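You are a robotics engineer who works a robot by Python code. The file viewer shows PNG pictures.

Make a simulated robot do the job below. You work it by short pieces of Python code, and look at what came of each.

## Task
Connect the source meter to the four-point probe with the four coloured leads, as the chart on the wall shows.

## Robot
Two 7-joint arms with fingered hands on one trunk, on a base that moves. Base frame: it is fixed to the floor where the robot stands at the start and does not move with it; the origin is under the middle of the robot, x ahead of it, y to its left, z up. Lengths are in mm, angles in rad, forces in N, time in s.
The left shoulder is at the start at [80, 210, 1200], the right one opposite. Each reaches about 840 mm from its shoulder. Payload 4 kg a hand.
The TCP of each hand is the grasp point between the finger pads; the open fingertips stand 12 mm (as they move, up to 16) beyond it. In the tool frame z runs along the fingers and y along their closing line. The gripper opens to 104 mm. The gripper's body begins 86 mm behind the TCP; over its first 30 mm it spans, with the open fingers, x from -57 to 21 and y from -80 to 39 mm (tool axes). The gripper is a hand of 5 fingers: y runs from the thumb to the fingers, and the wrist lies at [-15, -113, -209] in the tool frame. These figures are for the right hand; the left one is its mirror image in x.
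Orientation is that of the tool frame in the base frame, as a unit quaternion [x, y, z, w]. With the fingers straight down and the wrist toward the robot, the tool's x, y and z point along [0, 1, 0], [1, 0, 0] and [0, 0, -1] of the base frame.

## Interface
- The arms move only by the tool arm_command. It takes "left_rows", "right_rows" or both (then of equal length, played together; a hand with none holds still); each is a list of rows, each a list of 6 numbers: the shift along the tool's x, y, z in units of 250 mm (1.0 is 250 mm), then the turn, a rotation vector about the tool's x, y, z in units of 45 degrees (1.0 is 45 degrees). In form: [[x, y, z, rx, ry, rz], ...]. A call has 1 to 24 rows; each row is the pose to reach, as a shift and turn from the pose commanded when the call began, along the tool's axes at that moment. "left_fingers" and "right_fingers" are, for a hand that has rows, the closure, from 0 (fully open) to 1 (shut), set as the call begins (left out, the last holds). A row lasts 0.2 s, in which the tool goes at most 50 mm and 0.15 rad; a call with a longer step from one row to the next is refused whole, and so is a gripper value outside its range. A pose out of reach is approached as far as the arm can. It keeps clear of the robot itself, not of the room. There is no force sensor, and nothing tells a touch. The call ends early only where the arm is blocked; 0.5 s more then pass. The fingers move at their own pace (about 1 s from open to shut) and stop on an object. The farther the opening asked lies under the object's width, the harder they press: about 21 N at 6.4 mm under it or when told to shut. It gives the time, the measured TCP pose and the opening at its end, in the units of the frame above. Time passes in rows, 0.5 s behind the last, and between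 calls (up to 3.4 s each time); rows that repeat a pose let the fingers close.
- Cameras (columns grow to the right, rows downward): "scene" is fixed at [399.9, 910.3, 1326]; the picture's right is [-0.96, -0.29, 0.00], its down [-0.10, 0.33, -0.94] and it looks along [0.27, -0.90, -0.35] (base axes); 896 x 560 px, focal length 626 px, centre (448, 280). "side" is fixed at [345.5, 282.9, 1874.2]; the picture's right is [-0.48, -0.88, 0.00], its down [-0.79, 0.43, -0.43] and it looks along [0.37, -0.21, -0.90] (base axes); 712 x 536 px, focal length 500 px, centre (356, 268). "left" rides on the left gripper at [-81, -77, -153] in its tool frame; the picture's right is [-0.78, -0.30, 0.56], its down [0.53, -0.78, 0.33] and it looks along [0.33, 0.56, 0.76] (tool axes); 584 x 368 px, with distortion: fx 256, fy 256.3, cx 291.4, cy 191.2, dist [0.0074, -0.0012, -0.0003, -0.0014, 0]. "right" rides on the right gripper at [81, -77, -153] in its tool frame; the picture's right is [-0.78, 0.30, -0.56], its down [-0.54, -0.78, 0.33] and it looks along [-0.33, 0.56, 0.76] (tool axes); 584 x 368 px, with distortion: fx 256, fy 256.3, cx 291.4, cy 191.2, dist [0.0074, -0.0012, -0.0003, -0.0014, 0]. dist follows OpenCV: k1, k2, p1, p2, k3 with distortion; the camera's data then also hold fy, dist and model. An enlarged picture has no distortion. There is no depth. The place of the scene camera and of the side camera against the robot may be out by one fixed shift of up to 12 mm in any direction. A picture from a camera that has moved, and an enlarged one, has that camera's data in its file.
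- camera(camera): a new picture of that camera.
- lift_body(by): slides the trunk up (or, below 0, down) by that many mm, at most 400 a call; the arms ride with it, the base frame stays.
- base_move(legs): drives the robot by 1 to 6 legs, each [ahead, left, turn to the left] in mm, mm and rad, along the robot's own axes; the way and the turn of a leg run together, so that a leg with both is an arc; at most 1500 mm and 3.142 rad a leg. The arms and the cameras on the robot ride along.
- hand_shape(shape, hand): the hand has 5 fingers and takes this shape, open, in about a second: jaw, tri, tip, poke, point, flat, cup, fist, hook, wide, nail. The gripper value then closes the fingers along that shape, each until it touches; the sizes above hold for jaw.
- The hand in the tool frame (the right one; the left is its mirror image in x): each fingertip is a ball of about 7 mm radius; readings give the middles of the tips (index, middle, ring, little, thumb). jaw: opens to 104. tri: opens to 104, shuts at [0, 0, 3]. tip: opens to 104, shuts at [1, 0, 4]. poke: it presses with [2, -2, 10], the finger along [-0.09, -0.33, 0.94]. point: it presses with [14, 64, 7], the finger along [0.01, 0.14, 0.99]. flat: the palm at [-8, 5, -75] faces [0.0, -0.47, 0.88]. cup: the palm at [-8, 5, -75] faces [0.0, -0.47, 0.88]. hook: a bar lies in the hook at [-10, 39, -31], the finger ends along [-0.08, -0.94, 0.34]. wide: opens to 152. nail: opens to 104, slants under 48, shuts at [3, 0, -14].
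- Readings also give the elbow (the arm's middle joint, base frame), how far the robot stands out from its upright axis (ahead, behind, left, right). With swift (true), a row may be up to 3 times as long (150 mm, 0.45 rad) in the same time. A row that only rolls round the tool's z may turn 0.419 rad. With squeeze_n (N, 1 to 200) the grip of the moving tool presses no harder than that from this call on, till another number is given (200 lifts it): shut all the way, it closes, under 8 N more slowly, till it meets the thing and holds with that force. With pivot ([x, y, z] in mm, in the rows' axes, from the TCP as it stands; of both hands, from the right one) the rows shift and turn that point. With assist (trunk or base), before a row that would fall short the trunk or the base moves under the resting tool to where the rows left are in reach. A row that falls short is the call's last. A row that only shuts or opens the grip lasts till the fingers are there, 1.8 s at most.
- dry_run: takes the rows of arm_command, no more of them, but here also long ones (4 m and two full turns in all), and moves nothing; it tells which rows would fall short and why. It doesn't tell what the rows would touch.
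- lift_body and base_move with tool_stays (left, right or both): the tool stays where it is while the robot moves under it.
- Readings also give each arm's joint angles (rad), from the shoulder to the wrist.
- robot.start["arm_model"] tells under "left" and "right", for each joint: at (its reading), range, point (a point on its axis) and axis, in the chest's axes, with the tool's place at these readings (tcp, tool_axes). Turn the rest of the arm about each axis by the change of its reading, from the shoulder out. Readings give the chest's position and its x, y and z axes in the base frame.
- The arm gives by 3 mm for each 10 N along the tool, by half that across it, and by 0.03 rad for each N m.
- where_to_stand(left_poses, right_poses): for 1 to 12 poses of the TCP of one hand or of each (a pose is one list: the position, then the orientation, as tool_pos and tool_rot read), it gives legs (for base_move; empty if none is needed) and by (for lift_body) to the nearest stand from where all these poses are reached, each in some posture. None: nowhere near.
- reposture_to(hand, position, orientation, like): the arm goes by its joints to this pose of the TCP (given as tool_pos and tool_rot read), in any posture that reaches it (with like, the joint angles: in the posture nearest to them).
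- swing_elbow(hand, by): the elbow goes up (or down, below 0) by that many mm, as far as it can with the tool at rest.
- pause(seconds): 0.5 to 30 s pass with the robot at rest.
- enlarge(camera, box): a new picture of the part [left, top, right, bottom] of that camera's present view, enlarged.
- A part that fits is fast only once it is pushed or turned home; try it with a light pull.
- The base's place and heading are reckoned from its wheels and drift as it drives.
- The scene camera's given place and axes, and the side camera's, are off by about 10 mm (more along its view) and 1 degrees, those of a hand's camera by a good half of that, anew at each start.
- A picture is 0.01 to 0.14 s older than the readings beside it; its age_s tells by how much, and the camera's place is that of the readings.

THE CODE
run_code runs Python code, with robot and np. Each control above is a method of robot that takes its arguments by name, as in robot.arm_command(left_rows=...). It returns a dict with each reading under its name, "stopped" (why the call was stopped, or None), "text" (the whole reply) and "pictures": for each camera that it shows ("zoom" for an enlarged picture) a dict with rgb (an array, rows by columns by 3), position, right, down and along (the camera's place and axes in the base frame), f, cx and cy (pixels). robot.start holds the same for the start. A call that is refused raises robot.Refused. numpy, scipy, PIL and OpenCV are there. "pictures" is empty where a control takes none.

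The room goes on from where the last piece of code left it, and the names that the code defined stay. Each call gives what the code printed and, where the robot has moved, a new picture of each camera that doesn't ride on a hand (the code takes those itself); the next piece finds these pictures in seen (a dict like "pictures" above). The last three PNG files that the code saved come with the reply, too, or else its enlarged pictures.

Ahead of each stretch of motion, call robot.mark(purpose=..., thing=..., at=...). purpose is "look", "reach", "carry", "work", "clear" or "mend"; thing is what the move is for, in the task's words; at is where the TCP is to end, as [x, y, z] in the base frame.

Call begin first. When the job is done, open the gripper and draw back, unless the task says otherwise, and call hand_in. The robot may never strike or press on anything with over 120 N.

Request:
begin()

```text
The code runs in /workdir/runs/start0.
t: 0.0
left_tool_pos: [477.3, 315.3, 1175.7]
left_tool_rot: [0.707, 0.707, -0.001, 0.0]
left_opening: 103.7
left_shape: jaw
left_fingertips: [[-6.0, 58.4, 2.8], [11.5, 59.0, 4.0], [27.2, 59.7, 0.0], [43.2, 57.8, -19.2], [-0.1, -59.8, 1.4]]
left_joint angles: [0.909, 1.4, -0.571, 1.738, 1.068, -2.014, 0.393]
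left_elbow: [254.2, 450.3, 1134.1]
right_tool_pos: [577.3, -126.1, 1261.0]
right_tool_rot: [0.707, 0.707, 0.0, -0.001]
right_opening: 103.6
right_shape: jaw
right_fingertips: [[6.2, 57.6, 3.4], [-10.4, 58.7, 4.4], [-27.9, 58.9, -0.6], [-43.0, 56.9, -19.5], [-0.1, -59.6, 1.9]]
right_joint angles: [0.22, 1.703, -0.592, 1.203, 0.717, -2.018, 0.525]
right_elbow: [371.8, -286.9, 1222.3]
trunk travel left (down, up): [-575.0, 265.0]
robot x, y, heading: [-0.2, -0.5, 0.003]
stands out: [654.0, 270.0, 523.0, 358.0]
chest position: [2.9, 1.0, 1199.7]
chest axes: [[1.0, 0.0, -0.003], [0.0, 1.0, -0.0007], [0.003, 0.0007, 1.0]]
at 0 s; pictures: scene, side
```

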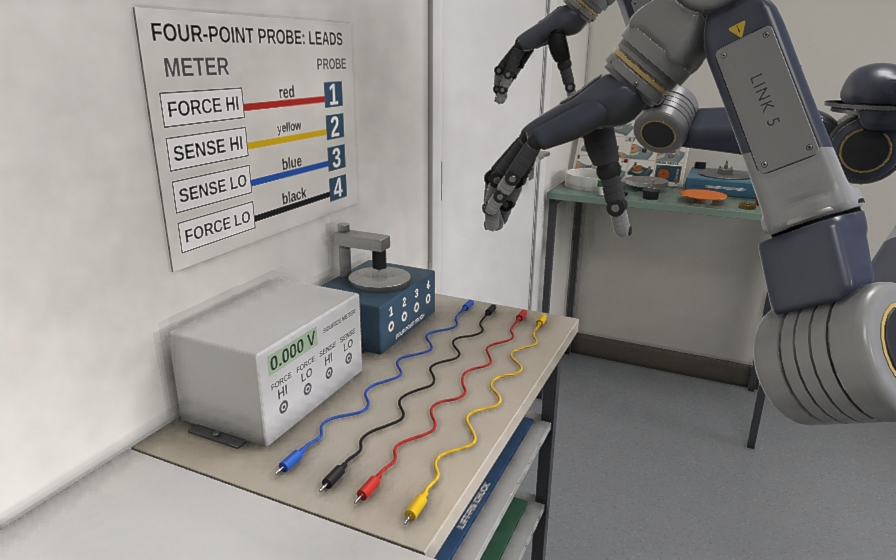

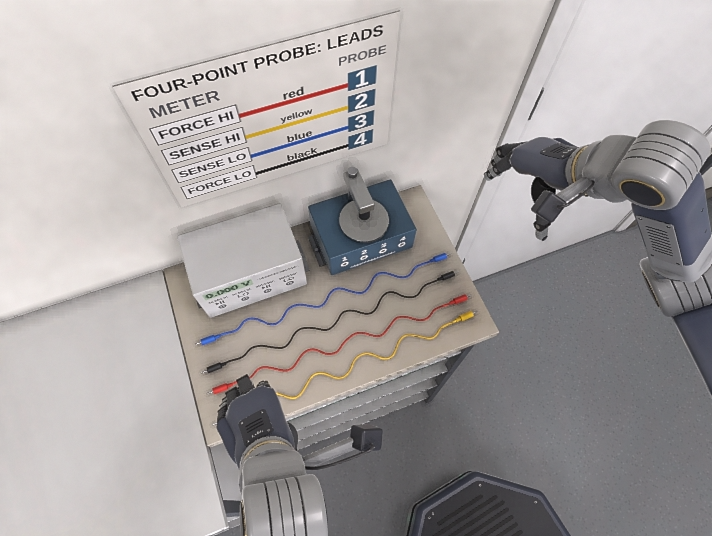

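```python
import numpy as np, cv2
from PIL import Image
print(robot.start.keys())
for k,v in robot.start['pictures'].items():
    print(k,{a:(b if a!='rgb' else b.shape) for a,b in v.items()})
print(robot.start['arm_model'])
Z={}
Z['s1']=robot.enlarge(camera='scene',box=[240,290,400,450])
Z['s2']=robot.enlarge(camera='scene',box=[340,250,480,370])
Z['d1']=robot.enlarge(camera='side',box=[180,230,330,340])
for k,v in Z.items():
    p=v['pictures']['zoom']; print({a:(b if a!='rgb' else b.shape) for a,b in p.items()})
```

```text
dict_keys(['stopped', 'text', 't', 'left_tool_pos', 'left_tool_rot', 'left_opening', 'left_shape', 'left_fingertips', 'left_joint angles', 'left_elbow', 'right_tool_pos', 'right_tool_rot', 'right_opening', 'right_shape', 'right_fingertips', 'right_joint angles', 'right_elbow', 'trunk travel left (down, up)', 'robot x, y, heading', 'stands out', 'chest position', 'chest axes', 'pictures', 'arm_model'])
scene {'position': array([ 399.9,  910.3, 1326. ]), 'right': array([-0.957, -0.29 ,  0.   ]), 'down': array([-0.1003,  0.331 , -0.9383]), 'along': array([ 0.2721, -0.8979, -0.3459]), 'f': 626.1, 'cx': 448.0, 'cy': 280.0, 'age_s': 0.044, 'rgb': (560, 896, 3)}
right {'position': array([ 502.1,  -44.7, 1413.5]), 'right': array([ 0.2981, -0.7752,  0.557 ]), 'down': array([-0.7762, -0.5365, -0.3311]), 'along': array([ 0.5555, -0.3336, -0.7617]), 'f': 256.0, 'cx': 291.4, 'cy': 191.2, 'fy': 256.3, 'dist': array([ 0.0074, -0.0012, -0.0003, -0.0014,  0.    ]), 'model': 'radial', 'age_s': 0.021, 'rgb': (368, 584, 3)}
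left {'position': array([ 400.8,  234.3, 1330.4]), 'right': array([-0.2969, -0.7768, -0.5553]), 'down': array([-0.778 ,  0.5339, -0.3312]), 'along': array([ 0.5537,  0.3337, -0.7629]), 'f': 256.0, 'cx': 291.4, 'cy': 191.2, 'fy': 256.3, 'dist': array([ 0.0074, -0.0012, -0.0003, -0.0014,  0.    ]), 'model': 'radial', 'age_s': 0.033, 'rgb': (368, 584, 3)}
side {'position': array([ 345.5,  282.9, 1874.2]), 'right': array([-0.4809, -0.8768,  0.    ]), 'down': array([-0.7929,  0.4349, -0.4269]), 'along': array([ 0.3743, -0.2053, -0.9043]), 'f': 500.5, 'cx': 356.0, 'cy': 268.0, 'age_s': 0.025, 'rgb': (536, 712, 3)}
{'left': {'at': [0.90967, 1.39975, -0.57072, 1.738, 1.06762, -2.01481, 0.39218], 'range': [[-1.8675, 1.8675], [-1.15192, 2.16421], [-2.56563, 2.56563], [0.03491, 2.56563], [-2.86234, 2.86234], [-2.00713, 2.00713], [-3.00197, 3.00197]], 'point': [[76.2, 209.1, 70.5], [76.4, 209.1, 0.5], [130.9, 279.2, -14.6], [247.8, 446.9, -66.5], [273.0, 399.1, 15.4], [355.4, 328.6, 188.2], [397.8, 328.7, 132.5]], 'axis': [[-0.003, -0.0007, 1.0], [0.7893, -0.614, 0.0019], [-0.6055, -0.7779, 0.1678], [0.6094, -0.5889, -0.531], [-0.404, 0.3456, -0.847], [-0.3039, -0.924, -0.2321], [-0.6056, -0.0008, 0.7958]], 'slides': [False, False, False, False, False, False, False], 'tcp': [469.8, 313.8, -20.5], 'tool_axes': [[-0.0002, 1.0, 0.0008], [1.0, 0.0002, 0.0047], [0.0047, 0.0008, -1.0]]}, 'right': {'at': [0.21956, 1.70309, -0.59114, 1.20166, 0.7182, -2.01673, 0.52465], 'range': [[-1.8675, 1.8675], [-1.15192, 2.16421], [-2.56563, 2.56563], [0.03491, 2.56563], [-2.86234, 2.86234], [-2.00713, 2.00713], [-3.00197, 3.00197]], 'point': [[76.2, -210.9, 70.2], [76.4, -210.9, 0.2], [163.4, -230.3, 12.3], [366.3, -287.0, 24.1], [382.9, -235.6, 105.9], [456.4, -143.6, 272.5], [498.7, -143.5, 216.8]],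 'axis': [[0.003, 0.0007, -1.0], [-0.2178, -0.976, -0.0014], [0.9671, -0.216, 0.1347], [-0.2543, -0.7948, 0.5511], [0.3601, 0.4511, 0.8166], [0.3991, -0.8657, 0.3022], [0.6055, 0.0013, -0.7959]], 'slides': [False, False, False, False, False, False, False], 'tcp': [570.8, -128.2, 63.8], 'tool_axes': [[-0.0005, 1.0, 0.0013], [1.0, 0.0005, 0.0046], [0.0046, 0.0013, -1.0]]}}
{'position': array([ 399.9,  910.3, 1326. ]), 'right': array([-0.957, -0.29 ,  0.   ]), 'down': array([-0.1003,  0.331 , -0.9383]), 'along': array([ 0.2721, -0.8979, -0.3459]), 'f': 2191.4, 'cx': 896.0, 'cy': -35.0, 'age_s': 0.044, 'rgb': (560, 896, 3)}
{'position': array([ 399.9,  910.3, 1326. ]), 'right': array([-0.957, -0.29 ,  0.   ]), 'down': array([-0.1003,  0.331 , -0.9383]), 'along': array([ 0.2721, -0.8979, -0.3459]), 'f': 2921.8, 'cx': 625.3, 'cy': 140.0, 'age_s': 0.044, 'rgb': (560, 896, 3)}
{'position': array([ 345.5,  282.9, 1874.2]), 'right': array([-0.4809, -0.8768,  0.    ]), 'down': array([-0.7929,  0.4349, -0.4269]), 'along': array([ 0.3743, -0.2053, -0.9043]), 'f': 2375.9, 'cx': 835.4, 'cy': 187.3, 'age_s': 0.025, 'rgb': (536, 712, 3)}
at 0 s; pictures: 002_zoom.png, 003_zoom.png, 004_zoom.png
```

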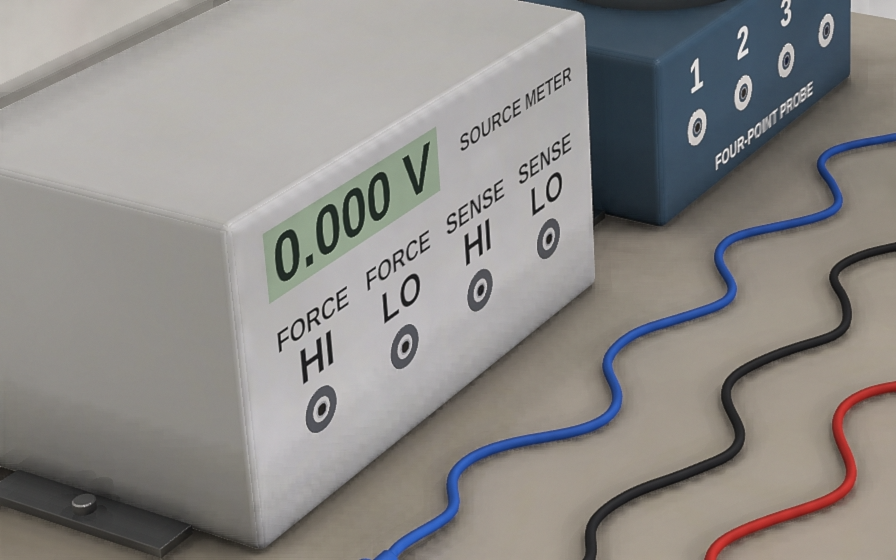

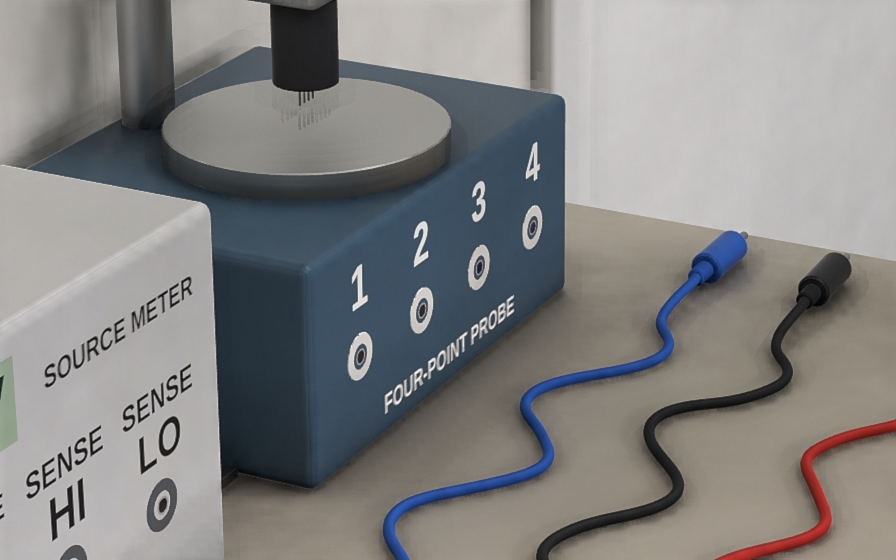

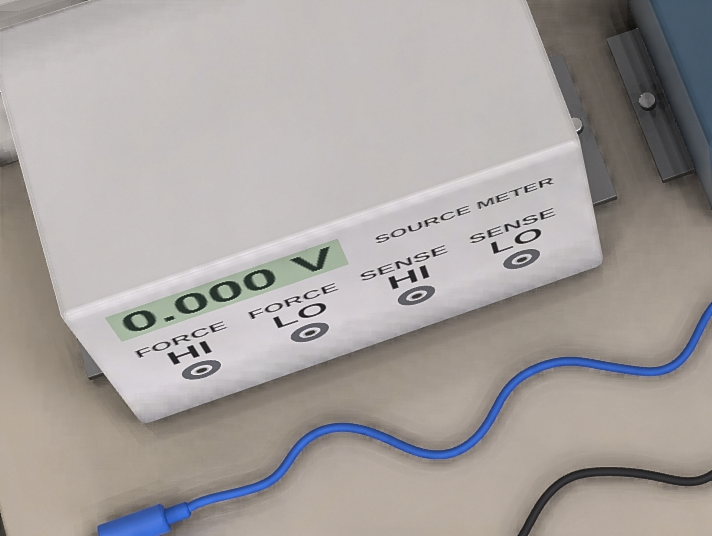

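```python
def save(p,name,scale=1):
    im=Image.fromarray(p['rgb'] if isinstance(p,dict) else p)
    if scale!=1: im=im.resize((int(im.width*scale),int(im.height*scale)),Image.LANCZOS)
    im.save(name)
def zoom(cam,box):
    return robot.enlarge(camera=cam,box=[float(b) for b in box])['pictures']['zoom']
def cam(c):
    return robot.camera(camera=c)['pictures'][c]
P={}
P['s_meter']=Z['s1']['pictures']['zoom'];P['s_probe']=Z['s2']['pictures']['zoom'];P['d_meter']=Z['d1']['pictures']['zoom']
P['chart']=zoom('scene',[100,0,400,280])
P['L0']=cam('left');P['R0']=cam('right')
save(P['chart'],'a.png');save(P['L0'],'b.png',2);save(P['R0'],'c.png',2)
```

```text
at 0 s; pictures: a.png, b.png, c.png
```

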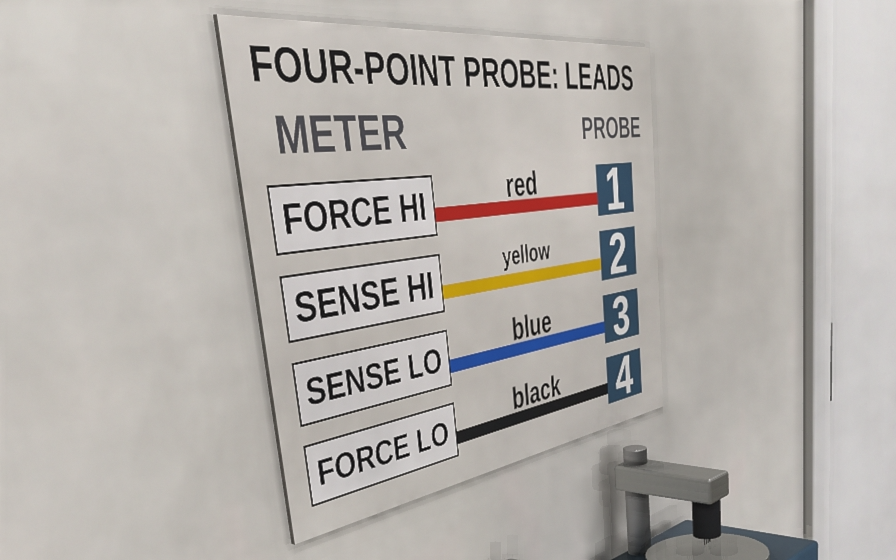

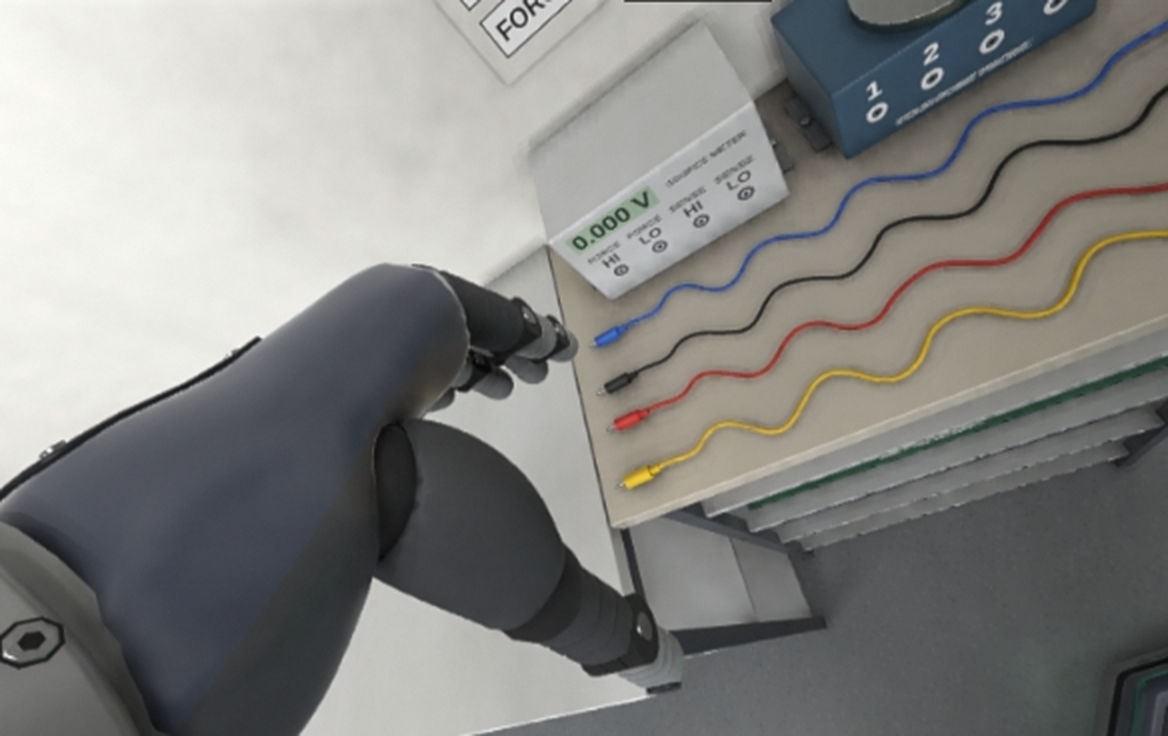

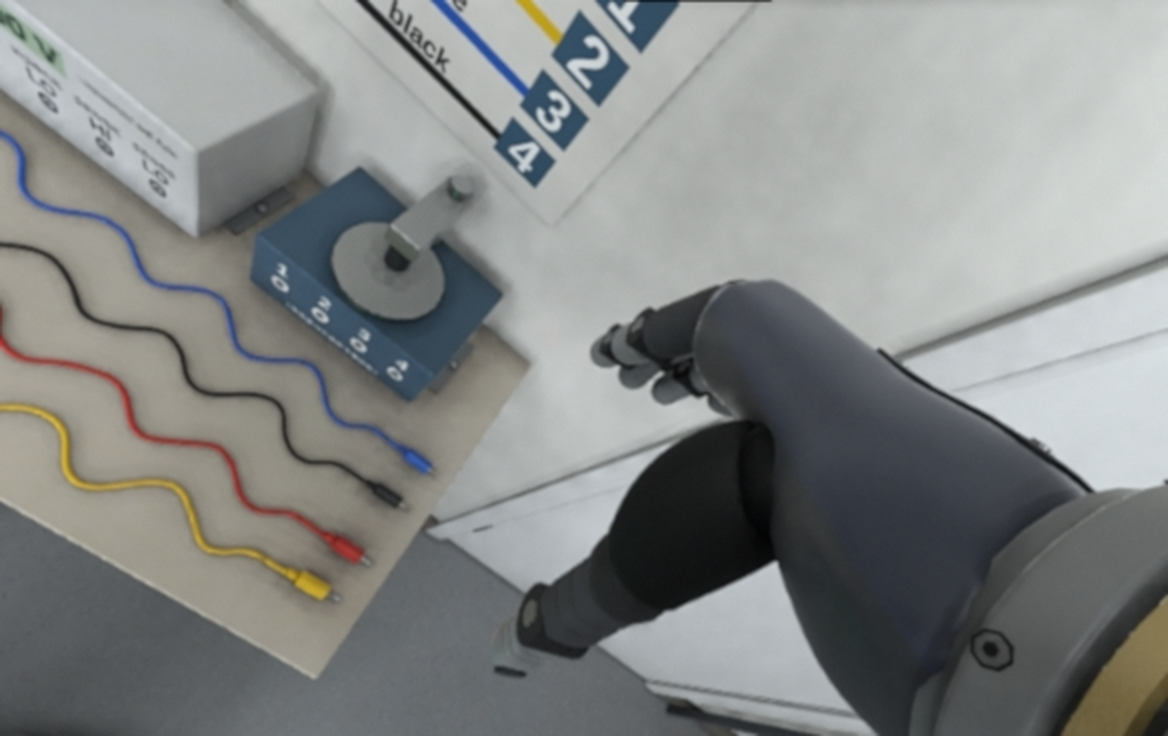

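```python
P['s_lp']=zoom('scene',[265,435,445,547.5])
P['s_rp']=zoom('scene',[440,270,590,363.75])
P['d_lp']=zoom('side',[170,320,290,410])
save(P['s_lp'],'a.png');save(P['s_rp'],'b.png');save(P['d_lp'],'c.png')
```

```text
at 0 s; pictures: a.png, b.png, c.png
```

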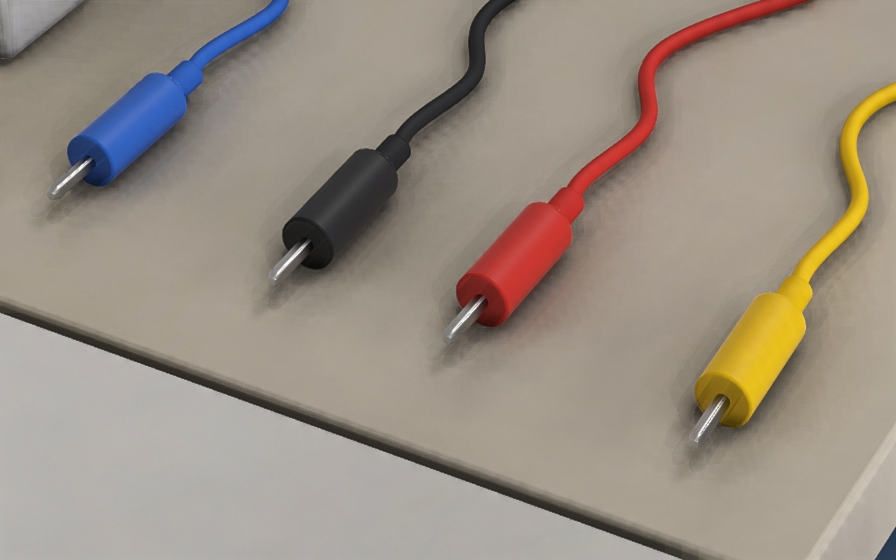

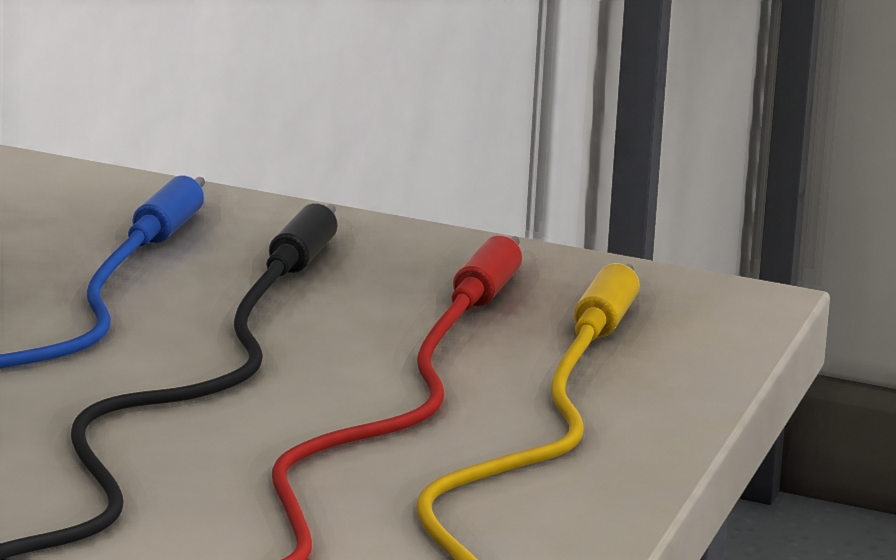

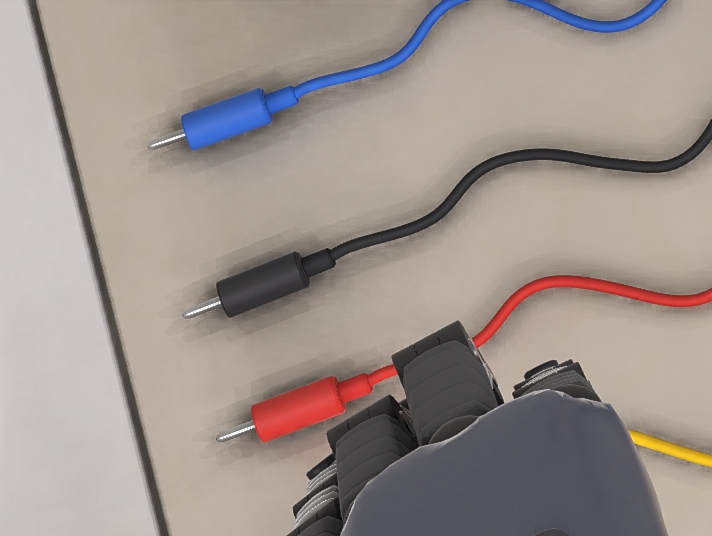

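```python
P['d_rp']=zoom('side',[395,245,515,335])
P['d_probe']=zoom('side',[310,205,430,295])
P['l_meter']=zoom('left',[270,60,420,154.5])
save(P['d_rp'],'a.png');save(P['d_probe'],'b.png');save(P['l_meter'],'c.png',1.5)
print({a:(b if a!='rgb' else b.shape) for a,b in P['l_meter'].items()})
```

```text
{'position': array([ 400.8,  234.3, 1330.4]), 'right': array([-0.2969, -0.7768, -0.5553]), 'down': array([-0.778 ,  0.5339, -0.3312]), 'along': array([ 0.5537,  0.3337, -0.7629]), 'f': 996.7, 'cx': 83.2, 'cy': 511.9, 'age_s': 0.033, 'rgb': (372, 584, 3)}
at 0 s; pictures: a.png, b.png, c.png
```

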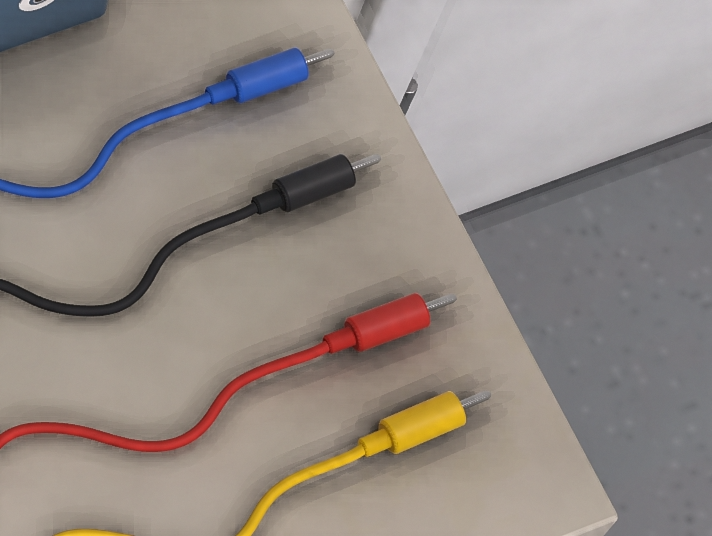

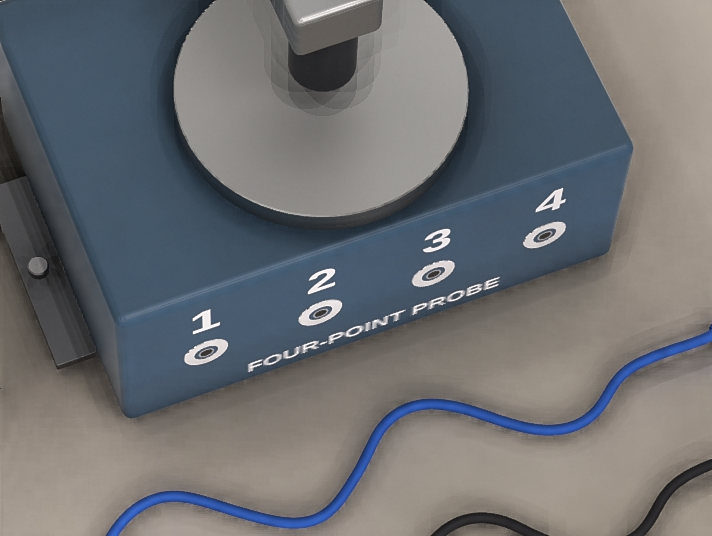

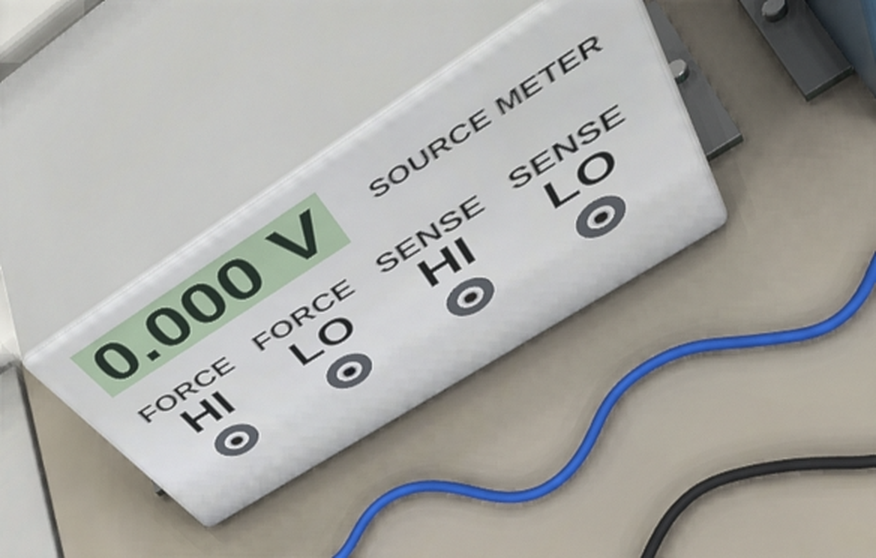

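```python
P['l_lp']=zoom('left',[260,155,420,255.8])
P['l_probe']=zoom('left',[410,0,560,94.5])
P['r_rp']=zoom('right',[110,210,270,310.8])
save(P['l_lp'],'a.png',1.5);save(P['l_probe'],'b.png',1.5);save(P['r_rp'],'c.png',1.5)
for k in ['l_lp','l_probe','r_rp']: print(P[k]['rgb'].shape)
```

```text
(372, 584, 3)
(372, 584, 3)
(372, 584, 3)
at 0 s; pictures: a.png, b.png, c.png
```

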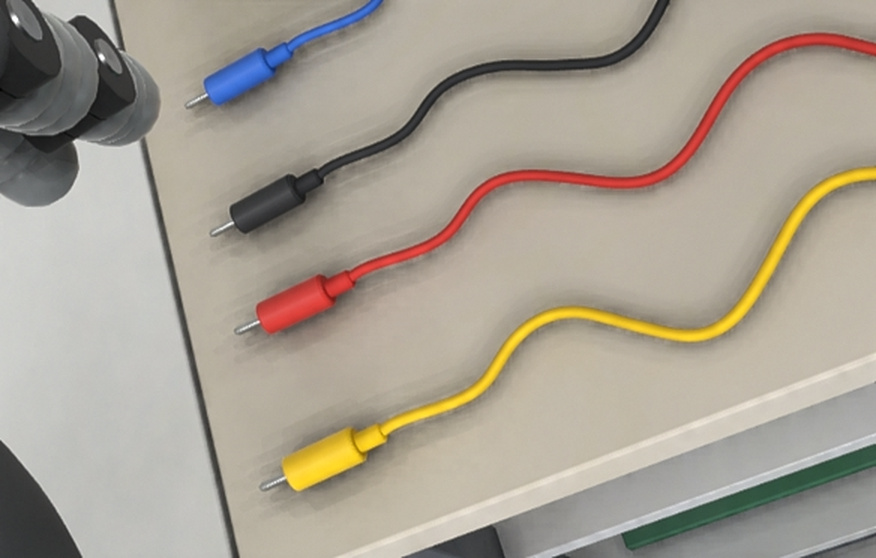

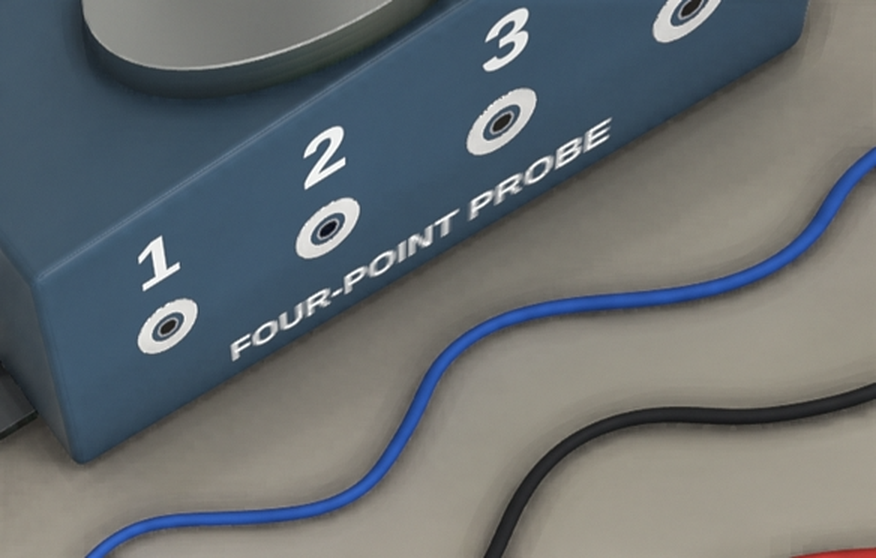

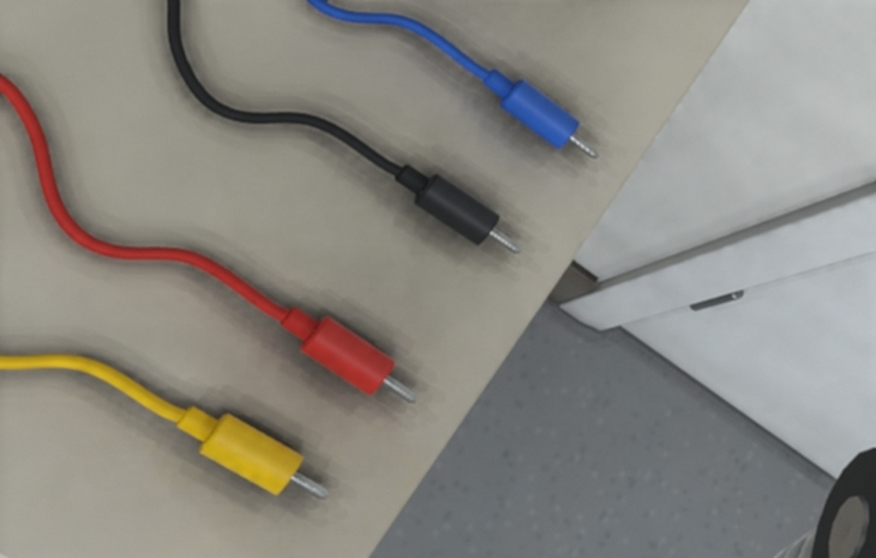

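```python
P['r_probe']=zoom('right',[100,110,250,204.5])
P['r_meter']=zoom('right',[0,30,150,124.5])
save(P['r_probe'],'a.png',1.5);save(P['r_meter'],'b.png',1.5)
for k in ['r_probe','r_meter']: print(P[k]['rgb'].shape)
```

```text
(372, 584, 3)
(372, 584, 3)
at 0 s; pictures: a.png, b.png
```

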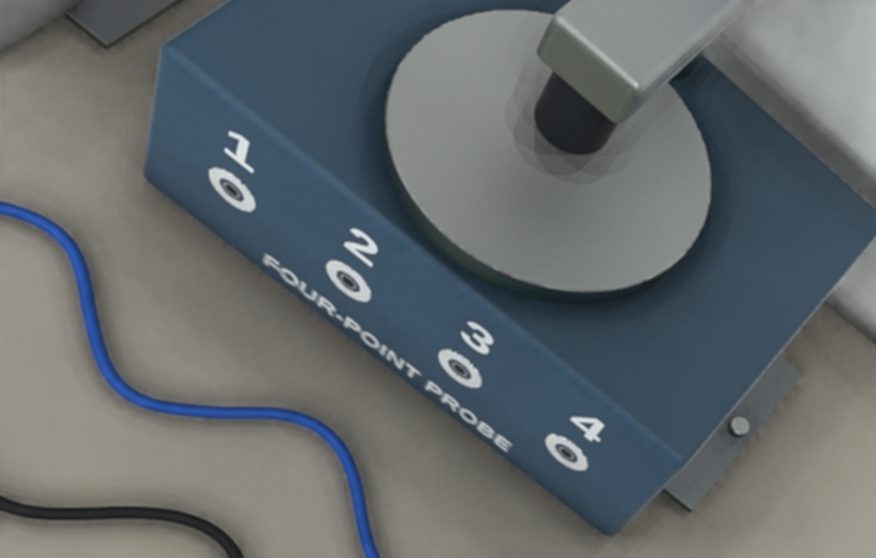

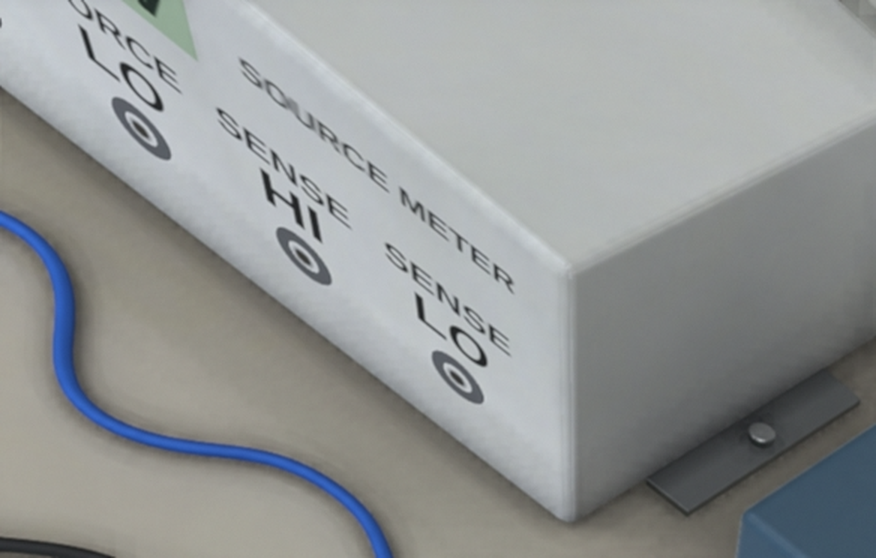

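```python
from scipy.spatial.transform import Rotation as Rot
from scipy.optimize import least_squares
np.set_printoptions(precision=2,suppress=True,linewidth=150)
OBS=[] # (pic key, camera, point, u, v)
def add(key,camn,d,s=1):
    for n,(u,v) in d.items(): OBS.append((key,camn,n,u/s,v/s))
add('s_meter','scene',dict(M1=(321.5,409),M2=(405,347),M3=(481,290),M4=(548.5,239),P1=(697.5,128),P2=(743.5,92.5),P3=(787,60.5),P4=(826.5,31)))
add('s_probe','scene',dict(P1=(360.5,356),P2=(422,310),P3=(479.5,267.5),P4=(532.5,227.5),M4=(162.5,505)))
add('d_meter','side',dict(M1=(201.5,370),M2=(310,332.5),M3=(416.5,295.5),M4=(521.5,259.5)))
add('d_probe','side',dict(P1=(206.5,352),P2=(320.5,312.5),P3=(433,274),P4=(544.5,236)))
add('l_meter','left',dict(M1=(236.5,440),M2=(349.5,371),M3=(470,297),M4=(601,217)),1.5)
add('l_probe','left',dict(P1=(168,326.5),P2=(328,228.5),P3=(502,121.5),P4=(690,7)),1.5)
add('r_probe','right',dict(P1=(232.5,189.5),P2=(349,281),P3=(460,368.5),P4=(566.5,452)),1.5)
add('r_meter','right',dict(M2=(141.5,128.5),M3=(304,256),M4=(458,377.5)),1.5)
add('s_lp','scene',dict(LtB=(51,196),LtK=(271,279),LtR=(449,338),LtY=(694,441),LfB=(89,161),LfK=(307,243),LfR=(481,300),LfY=(723,400)))
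add('d_lp','side',dict(LtB=(149,147),LtK=(184,316),LtR=(217,439),LbB=(296,94),LbK=(333,257),LbR=(370,381),LfB=(186,134),LfK=(220,301),LfR=(255,425)))
add('l_lp','left',dict(LtB=(185,106),LtK=(210,235),LtR=(234,333),LtY=(260,488),LbB=(288,49),LbK=(320,175),LbR=(351,277),LbY=(384,432),LfB=(208,94),LfK=(234,222),LfR=(260,320),LfY=(286,476)),1.5)
add('d_rp','side',dict(RtB=(334,53),RtK=(381,158),RtR=(456,298),RtY=(491,395),RbB=(208,97),RbK=(254,206),RbR=(326,345),RbY=(362,448)))
add('r_rp','right',dict(RtB=(598,157),RtK=(520,251),RtR=(416,400),RtY=(328,496),RbB=(488,76),RbK=(401,173),RbR=(286,317),RbY=(183,418)),1.5)
add('s_rp','scene',dict(RbB=(138,236),RbK=(277,266),RbR=(462,299),RbY=(587,330)))
def axes(p): return np.array([p['right'],p['down'],p['along']]) # rows
def ortho(A):
    U,S,Vt=np.linalg.svd(A); return U@Vt
def proj_raw(p,X,dR=np.zeros(3),dt=np.zeros(3)):
    A=Rot.from_rotvec(dR).as_matrix()@ortho(axes(p)); c=p['position']+ortho(axes(p)).T@dt
    q=(np.atleast_2d(X)-c)@A.T
    x=q[:,0]/q[:,2];y=q[:,1]/q[:,2]
    if 'dist' in p:
        k1,k2,p1,p2,k3=p['dist'];r2=x*x+y*y;k=1+k1*r2+k2*r2*r2
        x,y=x*k+2*p1*x*y+p2*(r2+2*x*x),y*k+p1*(r2+2*y*y)+2*p2*x*y
    return np.stack([p['f']*x+p['cx'],p.get('fy',p['f'])*y+p['cy']],1)
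names=sorted(set(o[2] for o in OBS)); cams=['scene','side','left','right']
def tri0(n):
    A=np.zeros((3,3));b=np.zeros(3)
    for k,c,m,u,v in OBS:
        if m==n:
            p=P[k];d=axes(p).T@np.array([(u-p['cx'])/p['f'],(v-p['cy'])/p['f'],1]);d/=np.linalg.norm(d)
            M=np.eye(3)-np.outer(d,d);A+=M;b+=M@p['position']
    return np.linalg.solve(A,b)
X0=np.array([tri0(n) for n in names])
def res(x):
    C=x[:24].reshape(4,6);X=x[24:].reshape(-1,3);r=[]
    for k,c,m,u,v in OBS:
        i=cams.index(c);r+=list((proj_raw(P[k],X[names.index(m)],C[i,:3],C[i,3:])[0]-[u,v])/(0.7 if m[0] in 'MP' else 1.5))
    for i in range(4):
        s=1 if i<2 else .55
        r+=list(C[i,:3]/(0.010*s))+list(C[i,3:]/((9 if i<2 else 3)))
    # horizontal rows
    for g in (['M1','M2','M3','M4'],['P1','P2','P3','P4'],[n for n in names if n[0] in 'LR']):
        z=np.array([X[names.index(n),2] for n in g]);r+=list((z-z.mean())/(0.1 if len(g)==4 else 0.5))
    return np.array(r)
sol=least_squares(res,np.r_[np.zeros(24),X0.ravel()],x_scale='jac')
C=sol.x[:24].reshape(4,6);X=dict(zip(names,sol.x[24:].reshape(-1,3)))
print(np.c_[np.degrees(C[:,:3]),C[:,3:]]);print('rms',np.sqrt(np.mean(sol.fun**2)))
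for n,x0 in zip(names,X0): print(n,X[n],x0)
cov=np.linalg.inv(sol.jac.T@sol.jac);print(np.sqrt(np.diag(cov))[24:].reshape(-1,3)[names.index('M1')])
```

```text
[[-0.27 -0.1   0.49 -6.06 -5.82  5.67]
 [-0.04 -0.24 -0.03 14.9  -3.84  3.11]
 [ 0.1   0.01 -0.08 -0.98  1.81  5.41]
 [-0.09  0.09  0.24  2.42  1.25 -3.93]]
rms 0.3759309441626814
LbB [747.73 357.04 890.45] [769.17 371.15 860.49]
LbK [688.82 367.66 890.42] [713.47 384.63 847.56]
LbR [644.38 373.05 890.43] [670.74 392.97 835.61]
LbY [585.96 385.29 890.44] [ 392.36  227.56 1350.39]
LfB [752.59 395.34 890.66] [754.52 404.08 887.18]
LfK [692.74 406.37 890.73] [694.56 415.45 886.44]
LfR [649.19 411.75 890.55] [650.86 421.05 885.64]
LfY [589.85 425.09 890.63] [590.51 426.74 880.78]
LtB [754.55 408.08 890.23] [756.93 416.5  886.22]
LtK [694.52 418.89 890.4 ] [696.41 427.78 885.63]
LtR [650.82 424.28 890.32] [652.63 433.55 885.14]
LtY [591.45 437.28 890.24] [592.2  438.68 879.86]
M1 [789.85 326.06 921.38] [791.72 333.71 918.43]
M2 [783.44 278.61 921.35] [787.92 284.04 915.11]
M3 [776.97 231.26 921.39] [781.03 236.24 915.5 ]
M4 [770.6  183.93 921.37] [772.54 188.21 915.36]
P1 [754.13  63.69 921.71] [755.44  67.37 915.52]
P2 [748.27  20.42 921.74] [749.25  24.06 915.8 ]
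P3 [742.26 -22.8  921.76] [742.93 -19.13 915.96]
P4 [736.39 -65.82 921.75] [736.87 -62.24 915.92]
RbB [ 684.28 -110.03  890.48] [ 686.79 -103.34  880.62]
RbK [ 638.78 -101.09  890.38] [641.13 -94.47 879.77]
RbR [581.18 -93.91 890.42] [583.11 -87.08 879.22]
RbY [542.79 -83.58 890.33] [544.48 -76.66 878.6 ]
RtB [ 677.22 -160.85  890.43] [ 710.07 -178.69  802.93]
RtK [ 633.06 -151.89  890.46] [ 657.14 -164.62  815.13]
RtR [ 574.3  -144.57  890.44] [ 589.53 -152.34  828.9 ]
RtY [ 538.06 -134.48  890.4 ] [ 549.1  -139.06  836.93]
[3.94 2.89 4.59]
at 0 s; pictures: none, as the robot has not moved
```

```python
CAL={c:C[i].copy() for i,c in enumerate(cams)}
def camAC(p,c):
    A0=ortho(axes(p)); return Rot.from_rotvec(CAL[c][:3]).as_matrix()@A0, p['position']+A0.T@CAL[c][3:]
def ray(p,c,u,v):
    A,o=camAC(p,c);x=(u-p['cx'])/p['f'];y=(v-p['cy'])/p.get('fy',p['f'])
    if 'dist' in p:
        x,y=cv2.undistortPoints(np.array([[[x,y]]],float),np.eye(3),np.array(p['dist'])).ravel()
    d=A.T@np.array([x,y,1.]);return o,d/np.linalg.norm(d)
def onz(p,c,u,v,z):
    o,d=ray(p,c,u,v);return o+d*(z-o[2])/d[2]
def tri(rs):
    A=np.zeros((3,3));b=np.zeros(3)
    for o,d in rs:
        M=np.eye(3)-np.outer(d,d);A+=M;b+=M@o
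    x=np.linalg.solve(A,b);return x,[round(float(np.linalg.norm(np.cross(x-o,d))),2) for o,d in rs]
def proj(p,c,Xs): return proj_raw(p,Xs,CAL[c][:3],CAL[c][3:])
S0=robot.start['pictures']
print('meter BL',tri([ray(P['s_meter'],'scene',260,551),ray(P['d_meter'],'side',145,424),ray(P['l_meter'],'left',209/1.5,528/1.5)]))
print('meter TL',tri([ray(P['s_meter'],'scene',228,225),ray(P['d_meter'],'side',62,316),ray(P['l_meter'],'left',24/1.5,360/1.5)]))
print('meter TR',tri([ray(P['s_meter'],'scene',583,12),ray(P['d_meter'],'side',579,139),ray(P['r_meter'],'right',570/1.5,270/1.5)]))
print('probe TL',tri([ray(P['s_probe'],'scene',307,267),ray(P['d_probe'],'side',120,318),ray(P['r_probe'],'right',163/1.5,46/1.5)]))
print('probe TR',tri([ray(P['s_probe'],'scene',564,96),ray(P['d_probe'],'side',632,147),ray(P['r_probe'],'right',680/1.5,462/1.5)]))
print('probe BL',tri([ray(P['s_probe'],'scene',311,489),ray(P['d_probe'],'side',130,419),ray(P['l_probe'],'left',81/1.5,465/1.5)]))
print('table FR',tri([ray(P['s_rp'],'scene',828,292),ray(P['d_rp'],'side',617,517),ray(S0['right'],'right',317/2,678/2)]))
print('table FL',tri([ray(S0['scene'],'scene',428,555),ray(S0['left'],'left',612/2,527/2)]))
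print('table BL',onz(S0['scene'],'scene',132,448,883),'BR',onz(S0['right'],'right',531/2,365/2,883))
print('probe arm front top',tri([ray(S0['scene'],'scene',386,237),ray(S0['side'],'side',366,206),ray(S0['right'],'right',403/2,240/2)]))
print('probe post top',tri([ray(S0['scene'],'scene',343,225),ray(S0['side'],'side',352,171),ray(S0['right'],'right',460/2,186/2)]))
for z in (200,300,400): print('base',z,[onz(S0['side'],'side',u,v,z) for u,v in [(470,471),(415,503),(541,490)]])
a=zoom('scene',[470,150,650,262]);b=zoom('scene',[480,30,600,105]);c=zoom('left',[215,130,345,212])
save(a,'a.png');save(b,'b.png');save(c,'c.png',1.5)
```

```text
meter BL (array([796.17, 360.07, 884.23]), [0.47, 0.51, 0.07])
meter TL (array([ 796.39,  359.37, 1007.52]), [0.25, 0.76, 0.63])
meter TR (array([ 768.41,  148.24, 1007.23]), [0.39, 0.51, 0.29])
probe TL (array([760.14,  93.01, 965.23]), [0.09, 0.71, 0.64])
probe TR (array([733.74, -95.56, 965.05]), [0.16, 0.4, 0.34])
probe BL (array([760.44,  93.18, 884.6 ]), [0.62, 0.68, 0.07])
table FR (array([ 480.64, -150.45,  882.75]), [0.19, 0.31, 0.24])
table FL (array([560.31, 459.24, 880.25]), [0.93, 0.93])
table BL [949.16 407.84 883.  ] BR [ 865.06 -201.51  883.  ]
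probe arm front top (array([ 788.88,   -6.64, 1045.08]), [0.94, 2.6, 2.72])
probe post top (array([ 869.53,  -17.68, 1055.46]), [1.2, 0.83, 2.0])
base 200 [array([251.62, -93.45, 200.  ]), array([257.55, 103.55, 200.  ]), array([ 101.94, -253.22,  200.  ])]
base 300 [array([257.06, -71.88, 300.  ]), array([262.63, 113.35, 300.  ]), array([ 116.32, -222.09,  300.  ])]
base 400 [array([262.49, -50.3 , 400.  ]), array([267.72, 123.15, 400.  ]), array([ 130.7 , -190.97,  400.  ])]
at 0 s; pictures: a.png, b.png, c.png
```

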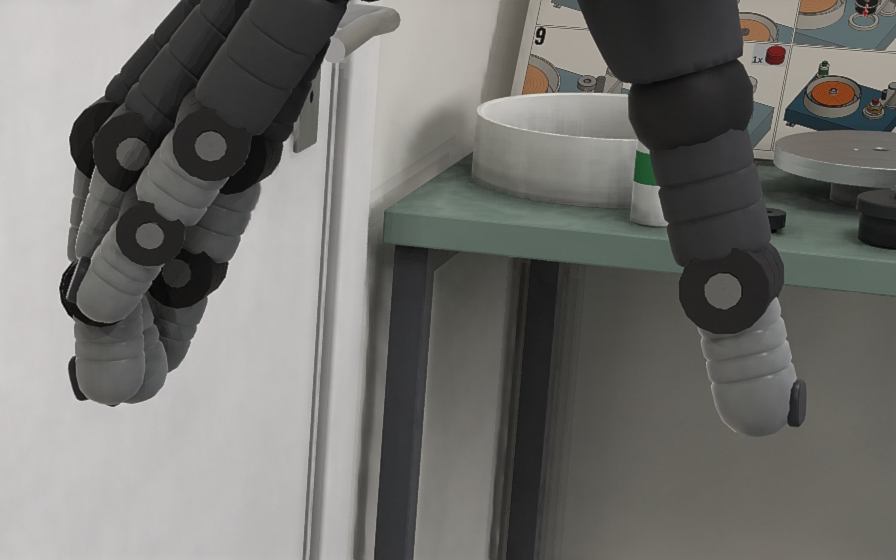

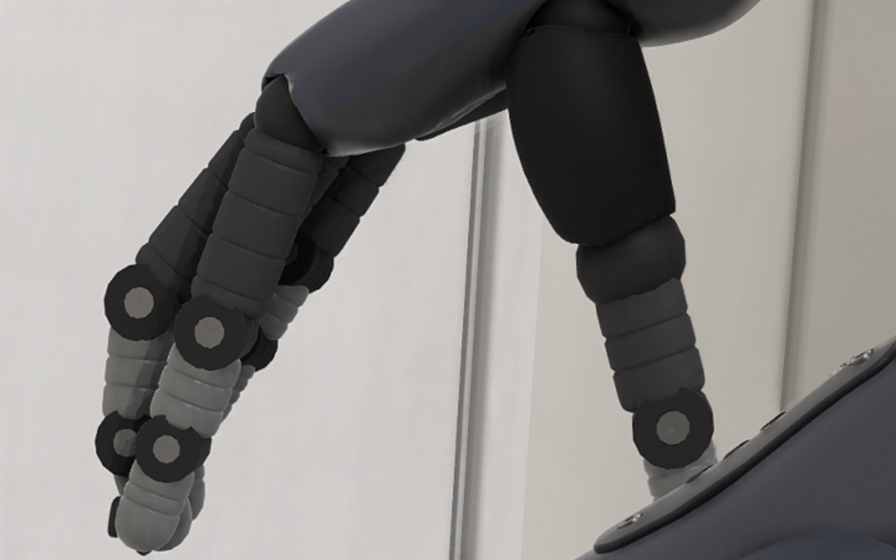

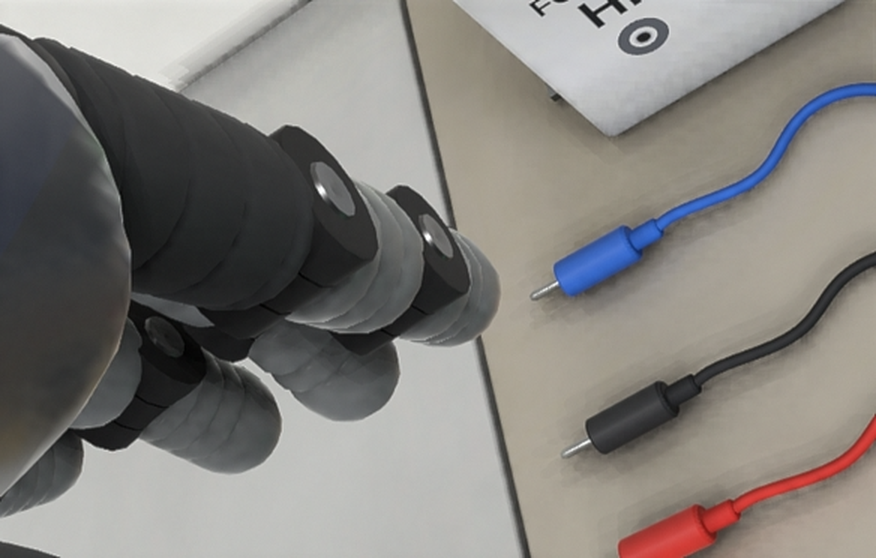

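```python
for z in (860,875): print('grey corner',onz(S0['left'],'left',652/2,697/2,z),onz(S0['left'],'left',470/2,735/2,z),onz(S0['side'],'side',226,534,z))
AM=robot.start['arm_model']
def fk(h,q):
    m=AM[h];R=np.eye(3);t=np.zeros(3);pts=[];axs=[]
    for i in range(7):
        p=np.array(m['point'][i]);a=np.array(m['axis'][i]);a/=np.linalg.norm(a)
        pts.append(R@p+t);axs.append(R@a)
        Ri=Rot.from_rotvec(a*(q[i]-m['at'][i])).as_matrix()
        t=R@(p-Ri@p)+t;R=R@Ri
    T=ortho(np.array(m['tool_axes']).T)
    return R@np.array(m['tcp'])+t,R@T,np.array(pts),np.array(axs)
print(fk('right',AM['right']['at'])[:2])
def ik(h,pos,R,q0,w=0.5):
    lo,hi=np.array(AM[h]['range']).T
    def r(q):
        p,Rr,_,_=fk(h,q);return np.r_[p-pos,300*Rot.from_matrix(Rr@R.T).as_rotvec(),w*(q-q0)]
    s=least_squares(r,np.clip(q0,lo+.02,hi-.02),bounds=(lo+.01,hi-.01));return s.x,np.linalg.norm(s.fun[:6])
def unit(v): v=np.array(v,float);return v/np.linalg.norm(v)
UP=np.array([0,0,1.])
def Rgrip(h,pdir,a):
    # pin on the index side, hand leaning back by a deg
    a=np.radians(a);p=unit(pdir);z=-UP*np.cos(a)+p*np.sin(a);xi=p*np.cos(a)+UP*np.sin(a)
    x=xi if h=='right' else -xi
    return np.array([x,np.cross(z,x),z]).T
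NM=unit(np.cross(X['M1']-X['M4'],UP));NP=unit(np.cross(X['P1']-X['P4'],UP));print(NM,NP,np.degrees(np.arctan2(NM[1],NM[0])),np.degrees(np.arctan2(NP[1],NP[0])))
for c in 'BKRY':
    for s in 'LR':
        d=X[s+'t'+c]-X[s+'b'+c];print(s,c,np.degrees(np.arctan2(d[1],d[0])).round(1),np.linalg.norm(d).round(1))
def tochest(b,zc,pos,R):
    Rb=Rot.from_euler('z',b[2]).as_matrix();return Rb.T@(pos-np.array([b[0],b[1],zc])),Rb.T@R
def testst(h,b,zc,a,poses,q=None):
    q=np.array(AM[h]['at']) if q is None else q
    for n,pos,R in poses:
        p,Rr=tochest(b,zc,pos,R);q,e=ik(h,p,Rr,q);print('  ',n,round(e,1),q,'elbow',fk(h,q)[2][3].round())
def posesR(a):
    L=[]
    for c,m in (('B','M4'),('K','M2'),('R','M1'),('Y','M3')):
        d=unit(X['Lt'+c]-X['Lb'+c]);L.append(('pick'+c,X['Lt'+c]-33*d,Rgrip('right',d,a)));L.append((m,X[m]-20*NM,Rgrip('right',NM,a)))
    return L
for b in ([100,330,0],[150,400,-0.13],[120,450,-0.3]):
    print(b);testst('right',b,1200,20,posesR(20))
```

```text
grey corner [418.42 487.47 860.  ] [447.78 705.93 860.  ] [411.6  490.68 860.  ]
grey corner [417.91 479.44 875.  ] [446.32 690.87 875.  ] [410.58 487.37 875.  ]
(array([ 570.8, -128.2,   63.8]), array([[-0.,  1.,  0.],
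       [ 1.,  0.,  0.],
       [ 0.,  0., -1.]]))
[ 0.99 -0.13  0.  ] [ 0.99 -0.14  0.  ] -7.712831558564972 -7.8004420058807815
L B 82.4 51.5
R B -97.9 51.3
L K 83.7 51.5
R K -96.4 51.1
L R 82.8 51.6
R R -97.7 51.1
L Y 84.0 52.3
R Y -95.3 51.1
[100, 330, 0]
   pickB 0.0 [-0.02  0.93 -0.79  1.04  0.33 -1.09  0.99] elbow [ 310. -220. -189.]
   M4 0.0 [-0.12  1.12 -0.72  0.72 -0.08 -1.86  2.25] elbow [ 341. -191. -142.]
   pickK 0.0 [ 0.11  0.88 -1.03  1.3   0.34 -1.19  1.16] elbow [ 299. -252. -198.]
   M2 0.0 [-0.47  1.4  -1.01  0.08  0.31 -1.64  2.38] elbow [346. -93. -61.]
   pickR 0.0 [ 0.25  1.14 -1.53  1.47  0.53 -1.16  1.59] elbow [ 335. -296. -126.]
   M1 22.2 [-0.54  1.42 -1.37  0.04  0.68 -1.61  2.43] elbow [340. -74. -47.]
   pickY 0.0 [ 0.21  1.38 -1.83  1.65  0.62 -1.13  1.97] elbow [ 361. -291.  -51.]
   M3 0.0 [-0.18  1.42 -1.6   0.51  0.86 -1.72  2.52] elbow [ 372. -177.  -45.]
[150, 400, -0.13]
   pickB 0.0 [ 0.05  0.82 -0.83  1.26  0.35 -1.16  0.9 ] elbow [ 286. -236. -214.]
   M4 0.0 [-0.07  0.99 -0.7   1.   -0.16 -1.92  2.13] elbow [ 320. -206. -176.]
   pickK 0.0 [ 0.18  0.75 -1.03  1.51  0.33 -1.24  1.03] elbow [ 268. -264. -225.]
   M2 0.0 [-0.29  1.17 -0.86  0.69  0.08 -1.88  2.35] elbow [ 341. -147. -128.]
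   pickR 0.0 [ 0.35  0.94 -1.44  1.67  0.43 -1.23  1.39] elbow [ 296. -312. -178.]
   M1 0.0 [-0.42  1.34 -1.21  0.43  0.48 -1.78  2.47] elbow [ 349. -109.  -76.]
   pickY 0.0 [ 0.33  1.31 -1.84  1.85  0.53 -1.15  1.9 ] elbow [ 346. -323.  -71.]
   M3 0.0 [-0.04  1.37 -1.55  0.87  0.76 -1.8   2.56] elbow [ 371. -220.  -59.]
[120, 450, -0.3]
   pickB 0.0 [-0.13  0.97 -0.77  0.95  0.51 -1.01  0.71] elbow [ 316. -194. -180.]
   M4 0.0 [-0.24  1.21 -0.81  0.58  0.03 -1.65  2.12] elbow [ 348. -159. -118.]
   pickK 0.0 [ 0.07  0.93 -1.07  1.26  0.55 -1.07  0.92] elbow [ 310. -244. -186.]
   M2 0.0 [-0.57  1.4  -1.15  0.09  0.42 -1.51  2.24] elbow [335. -68. -57.]
   pickR 0.0 [ 0.23  1.21 -1.6   1.46  0.71 -0.96  1.37] elbow [ 346. -294. -105.]
   M1 16.1 [-0.65  1.42 -1.51  0.04  0.79 -1.5   2.29] elbow [324. -46. -44.]
   pickY 0.0 [ 0.22  1.48 -1.93  1.68  0.7  -0.87  1.8 ] elbow [ 364. -295.  -20.]
   M3 0.0 [-0.33  1.44 -1.72  0.42  0.95 -1.54  2.34] elbow [ 365. -134.  -34.]
at 0 s; pictures: none, as the robot has not moved
```

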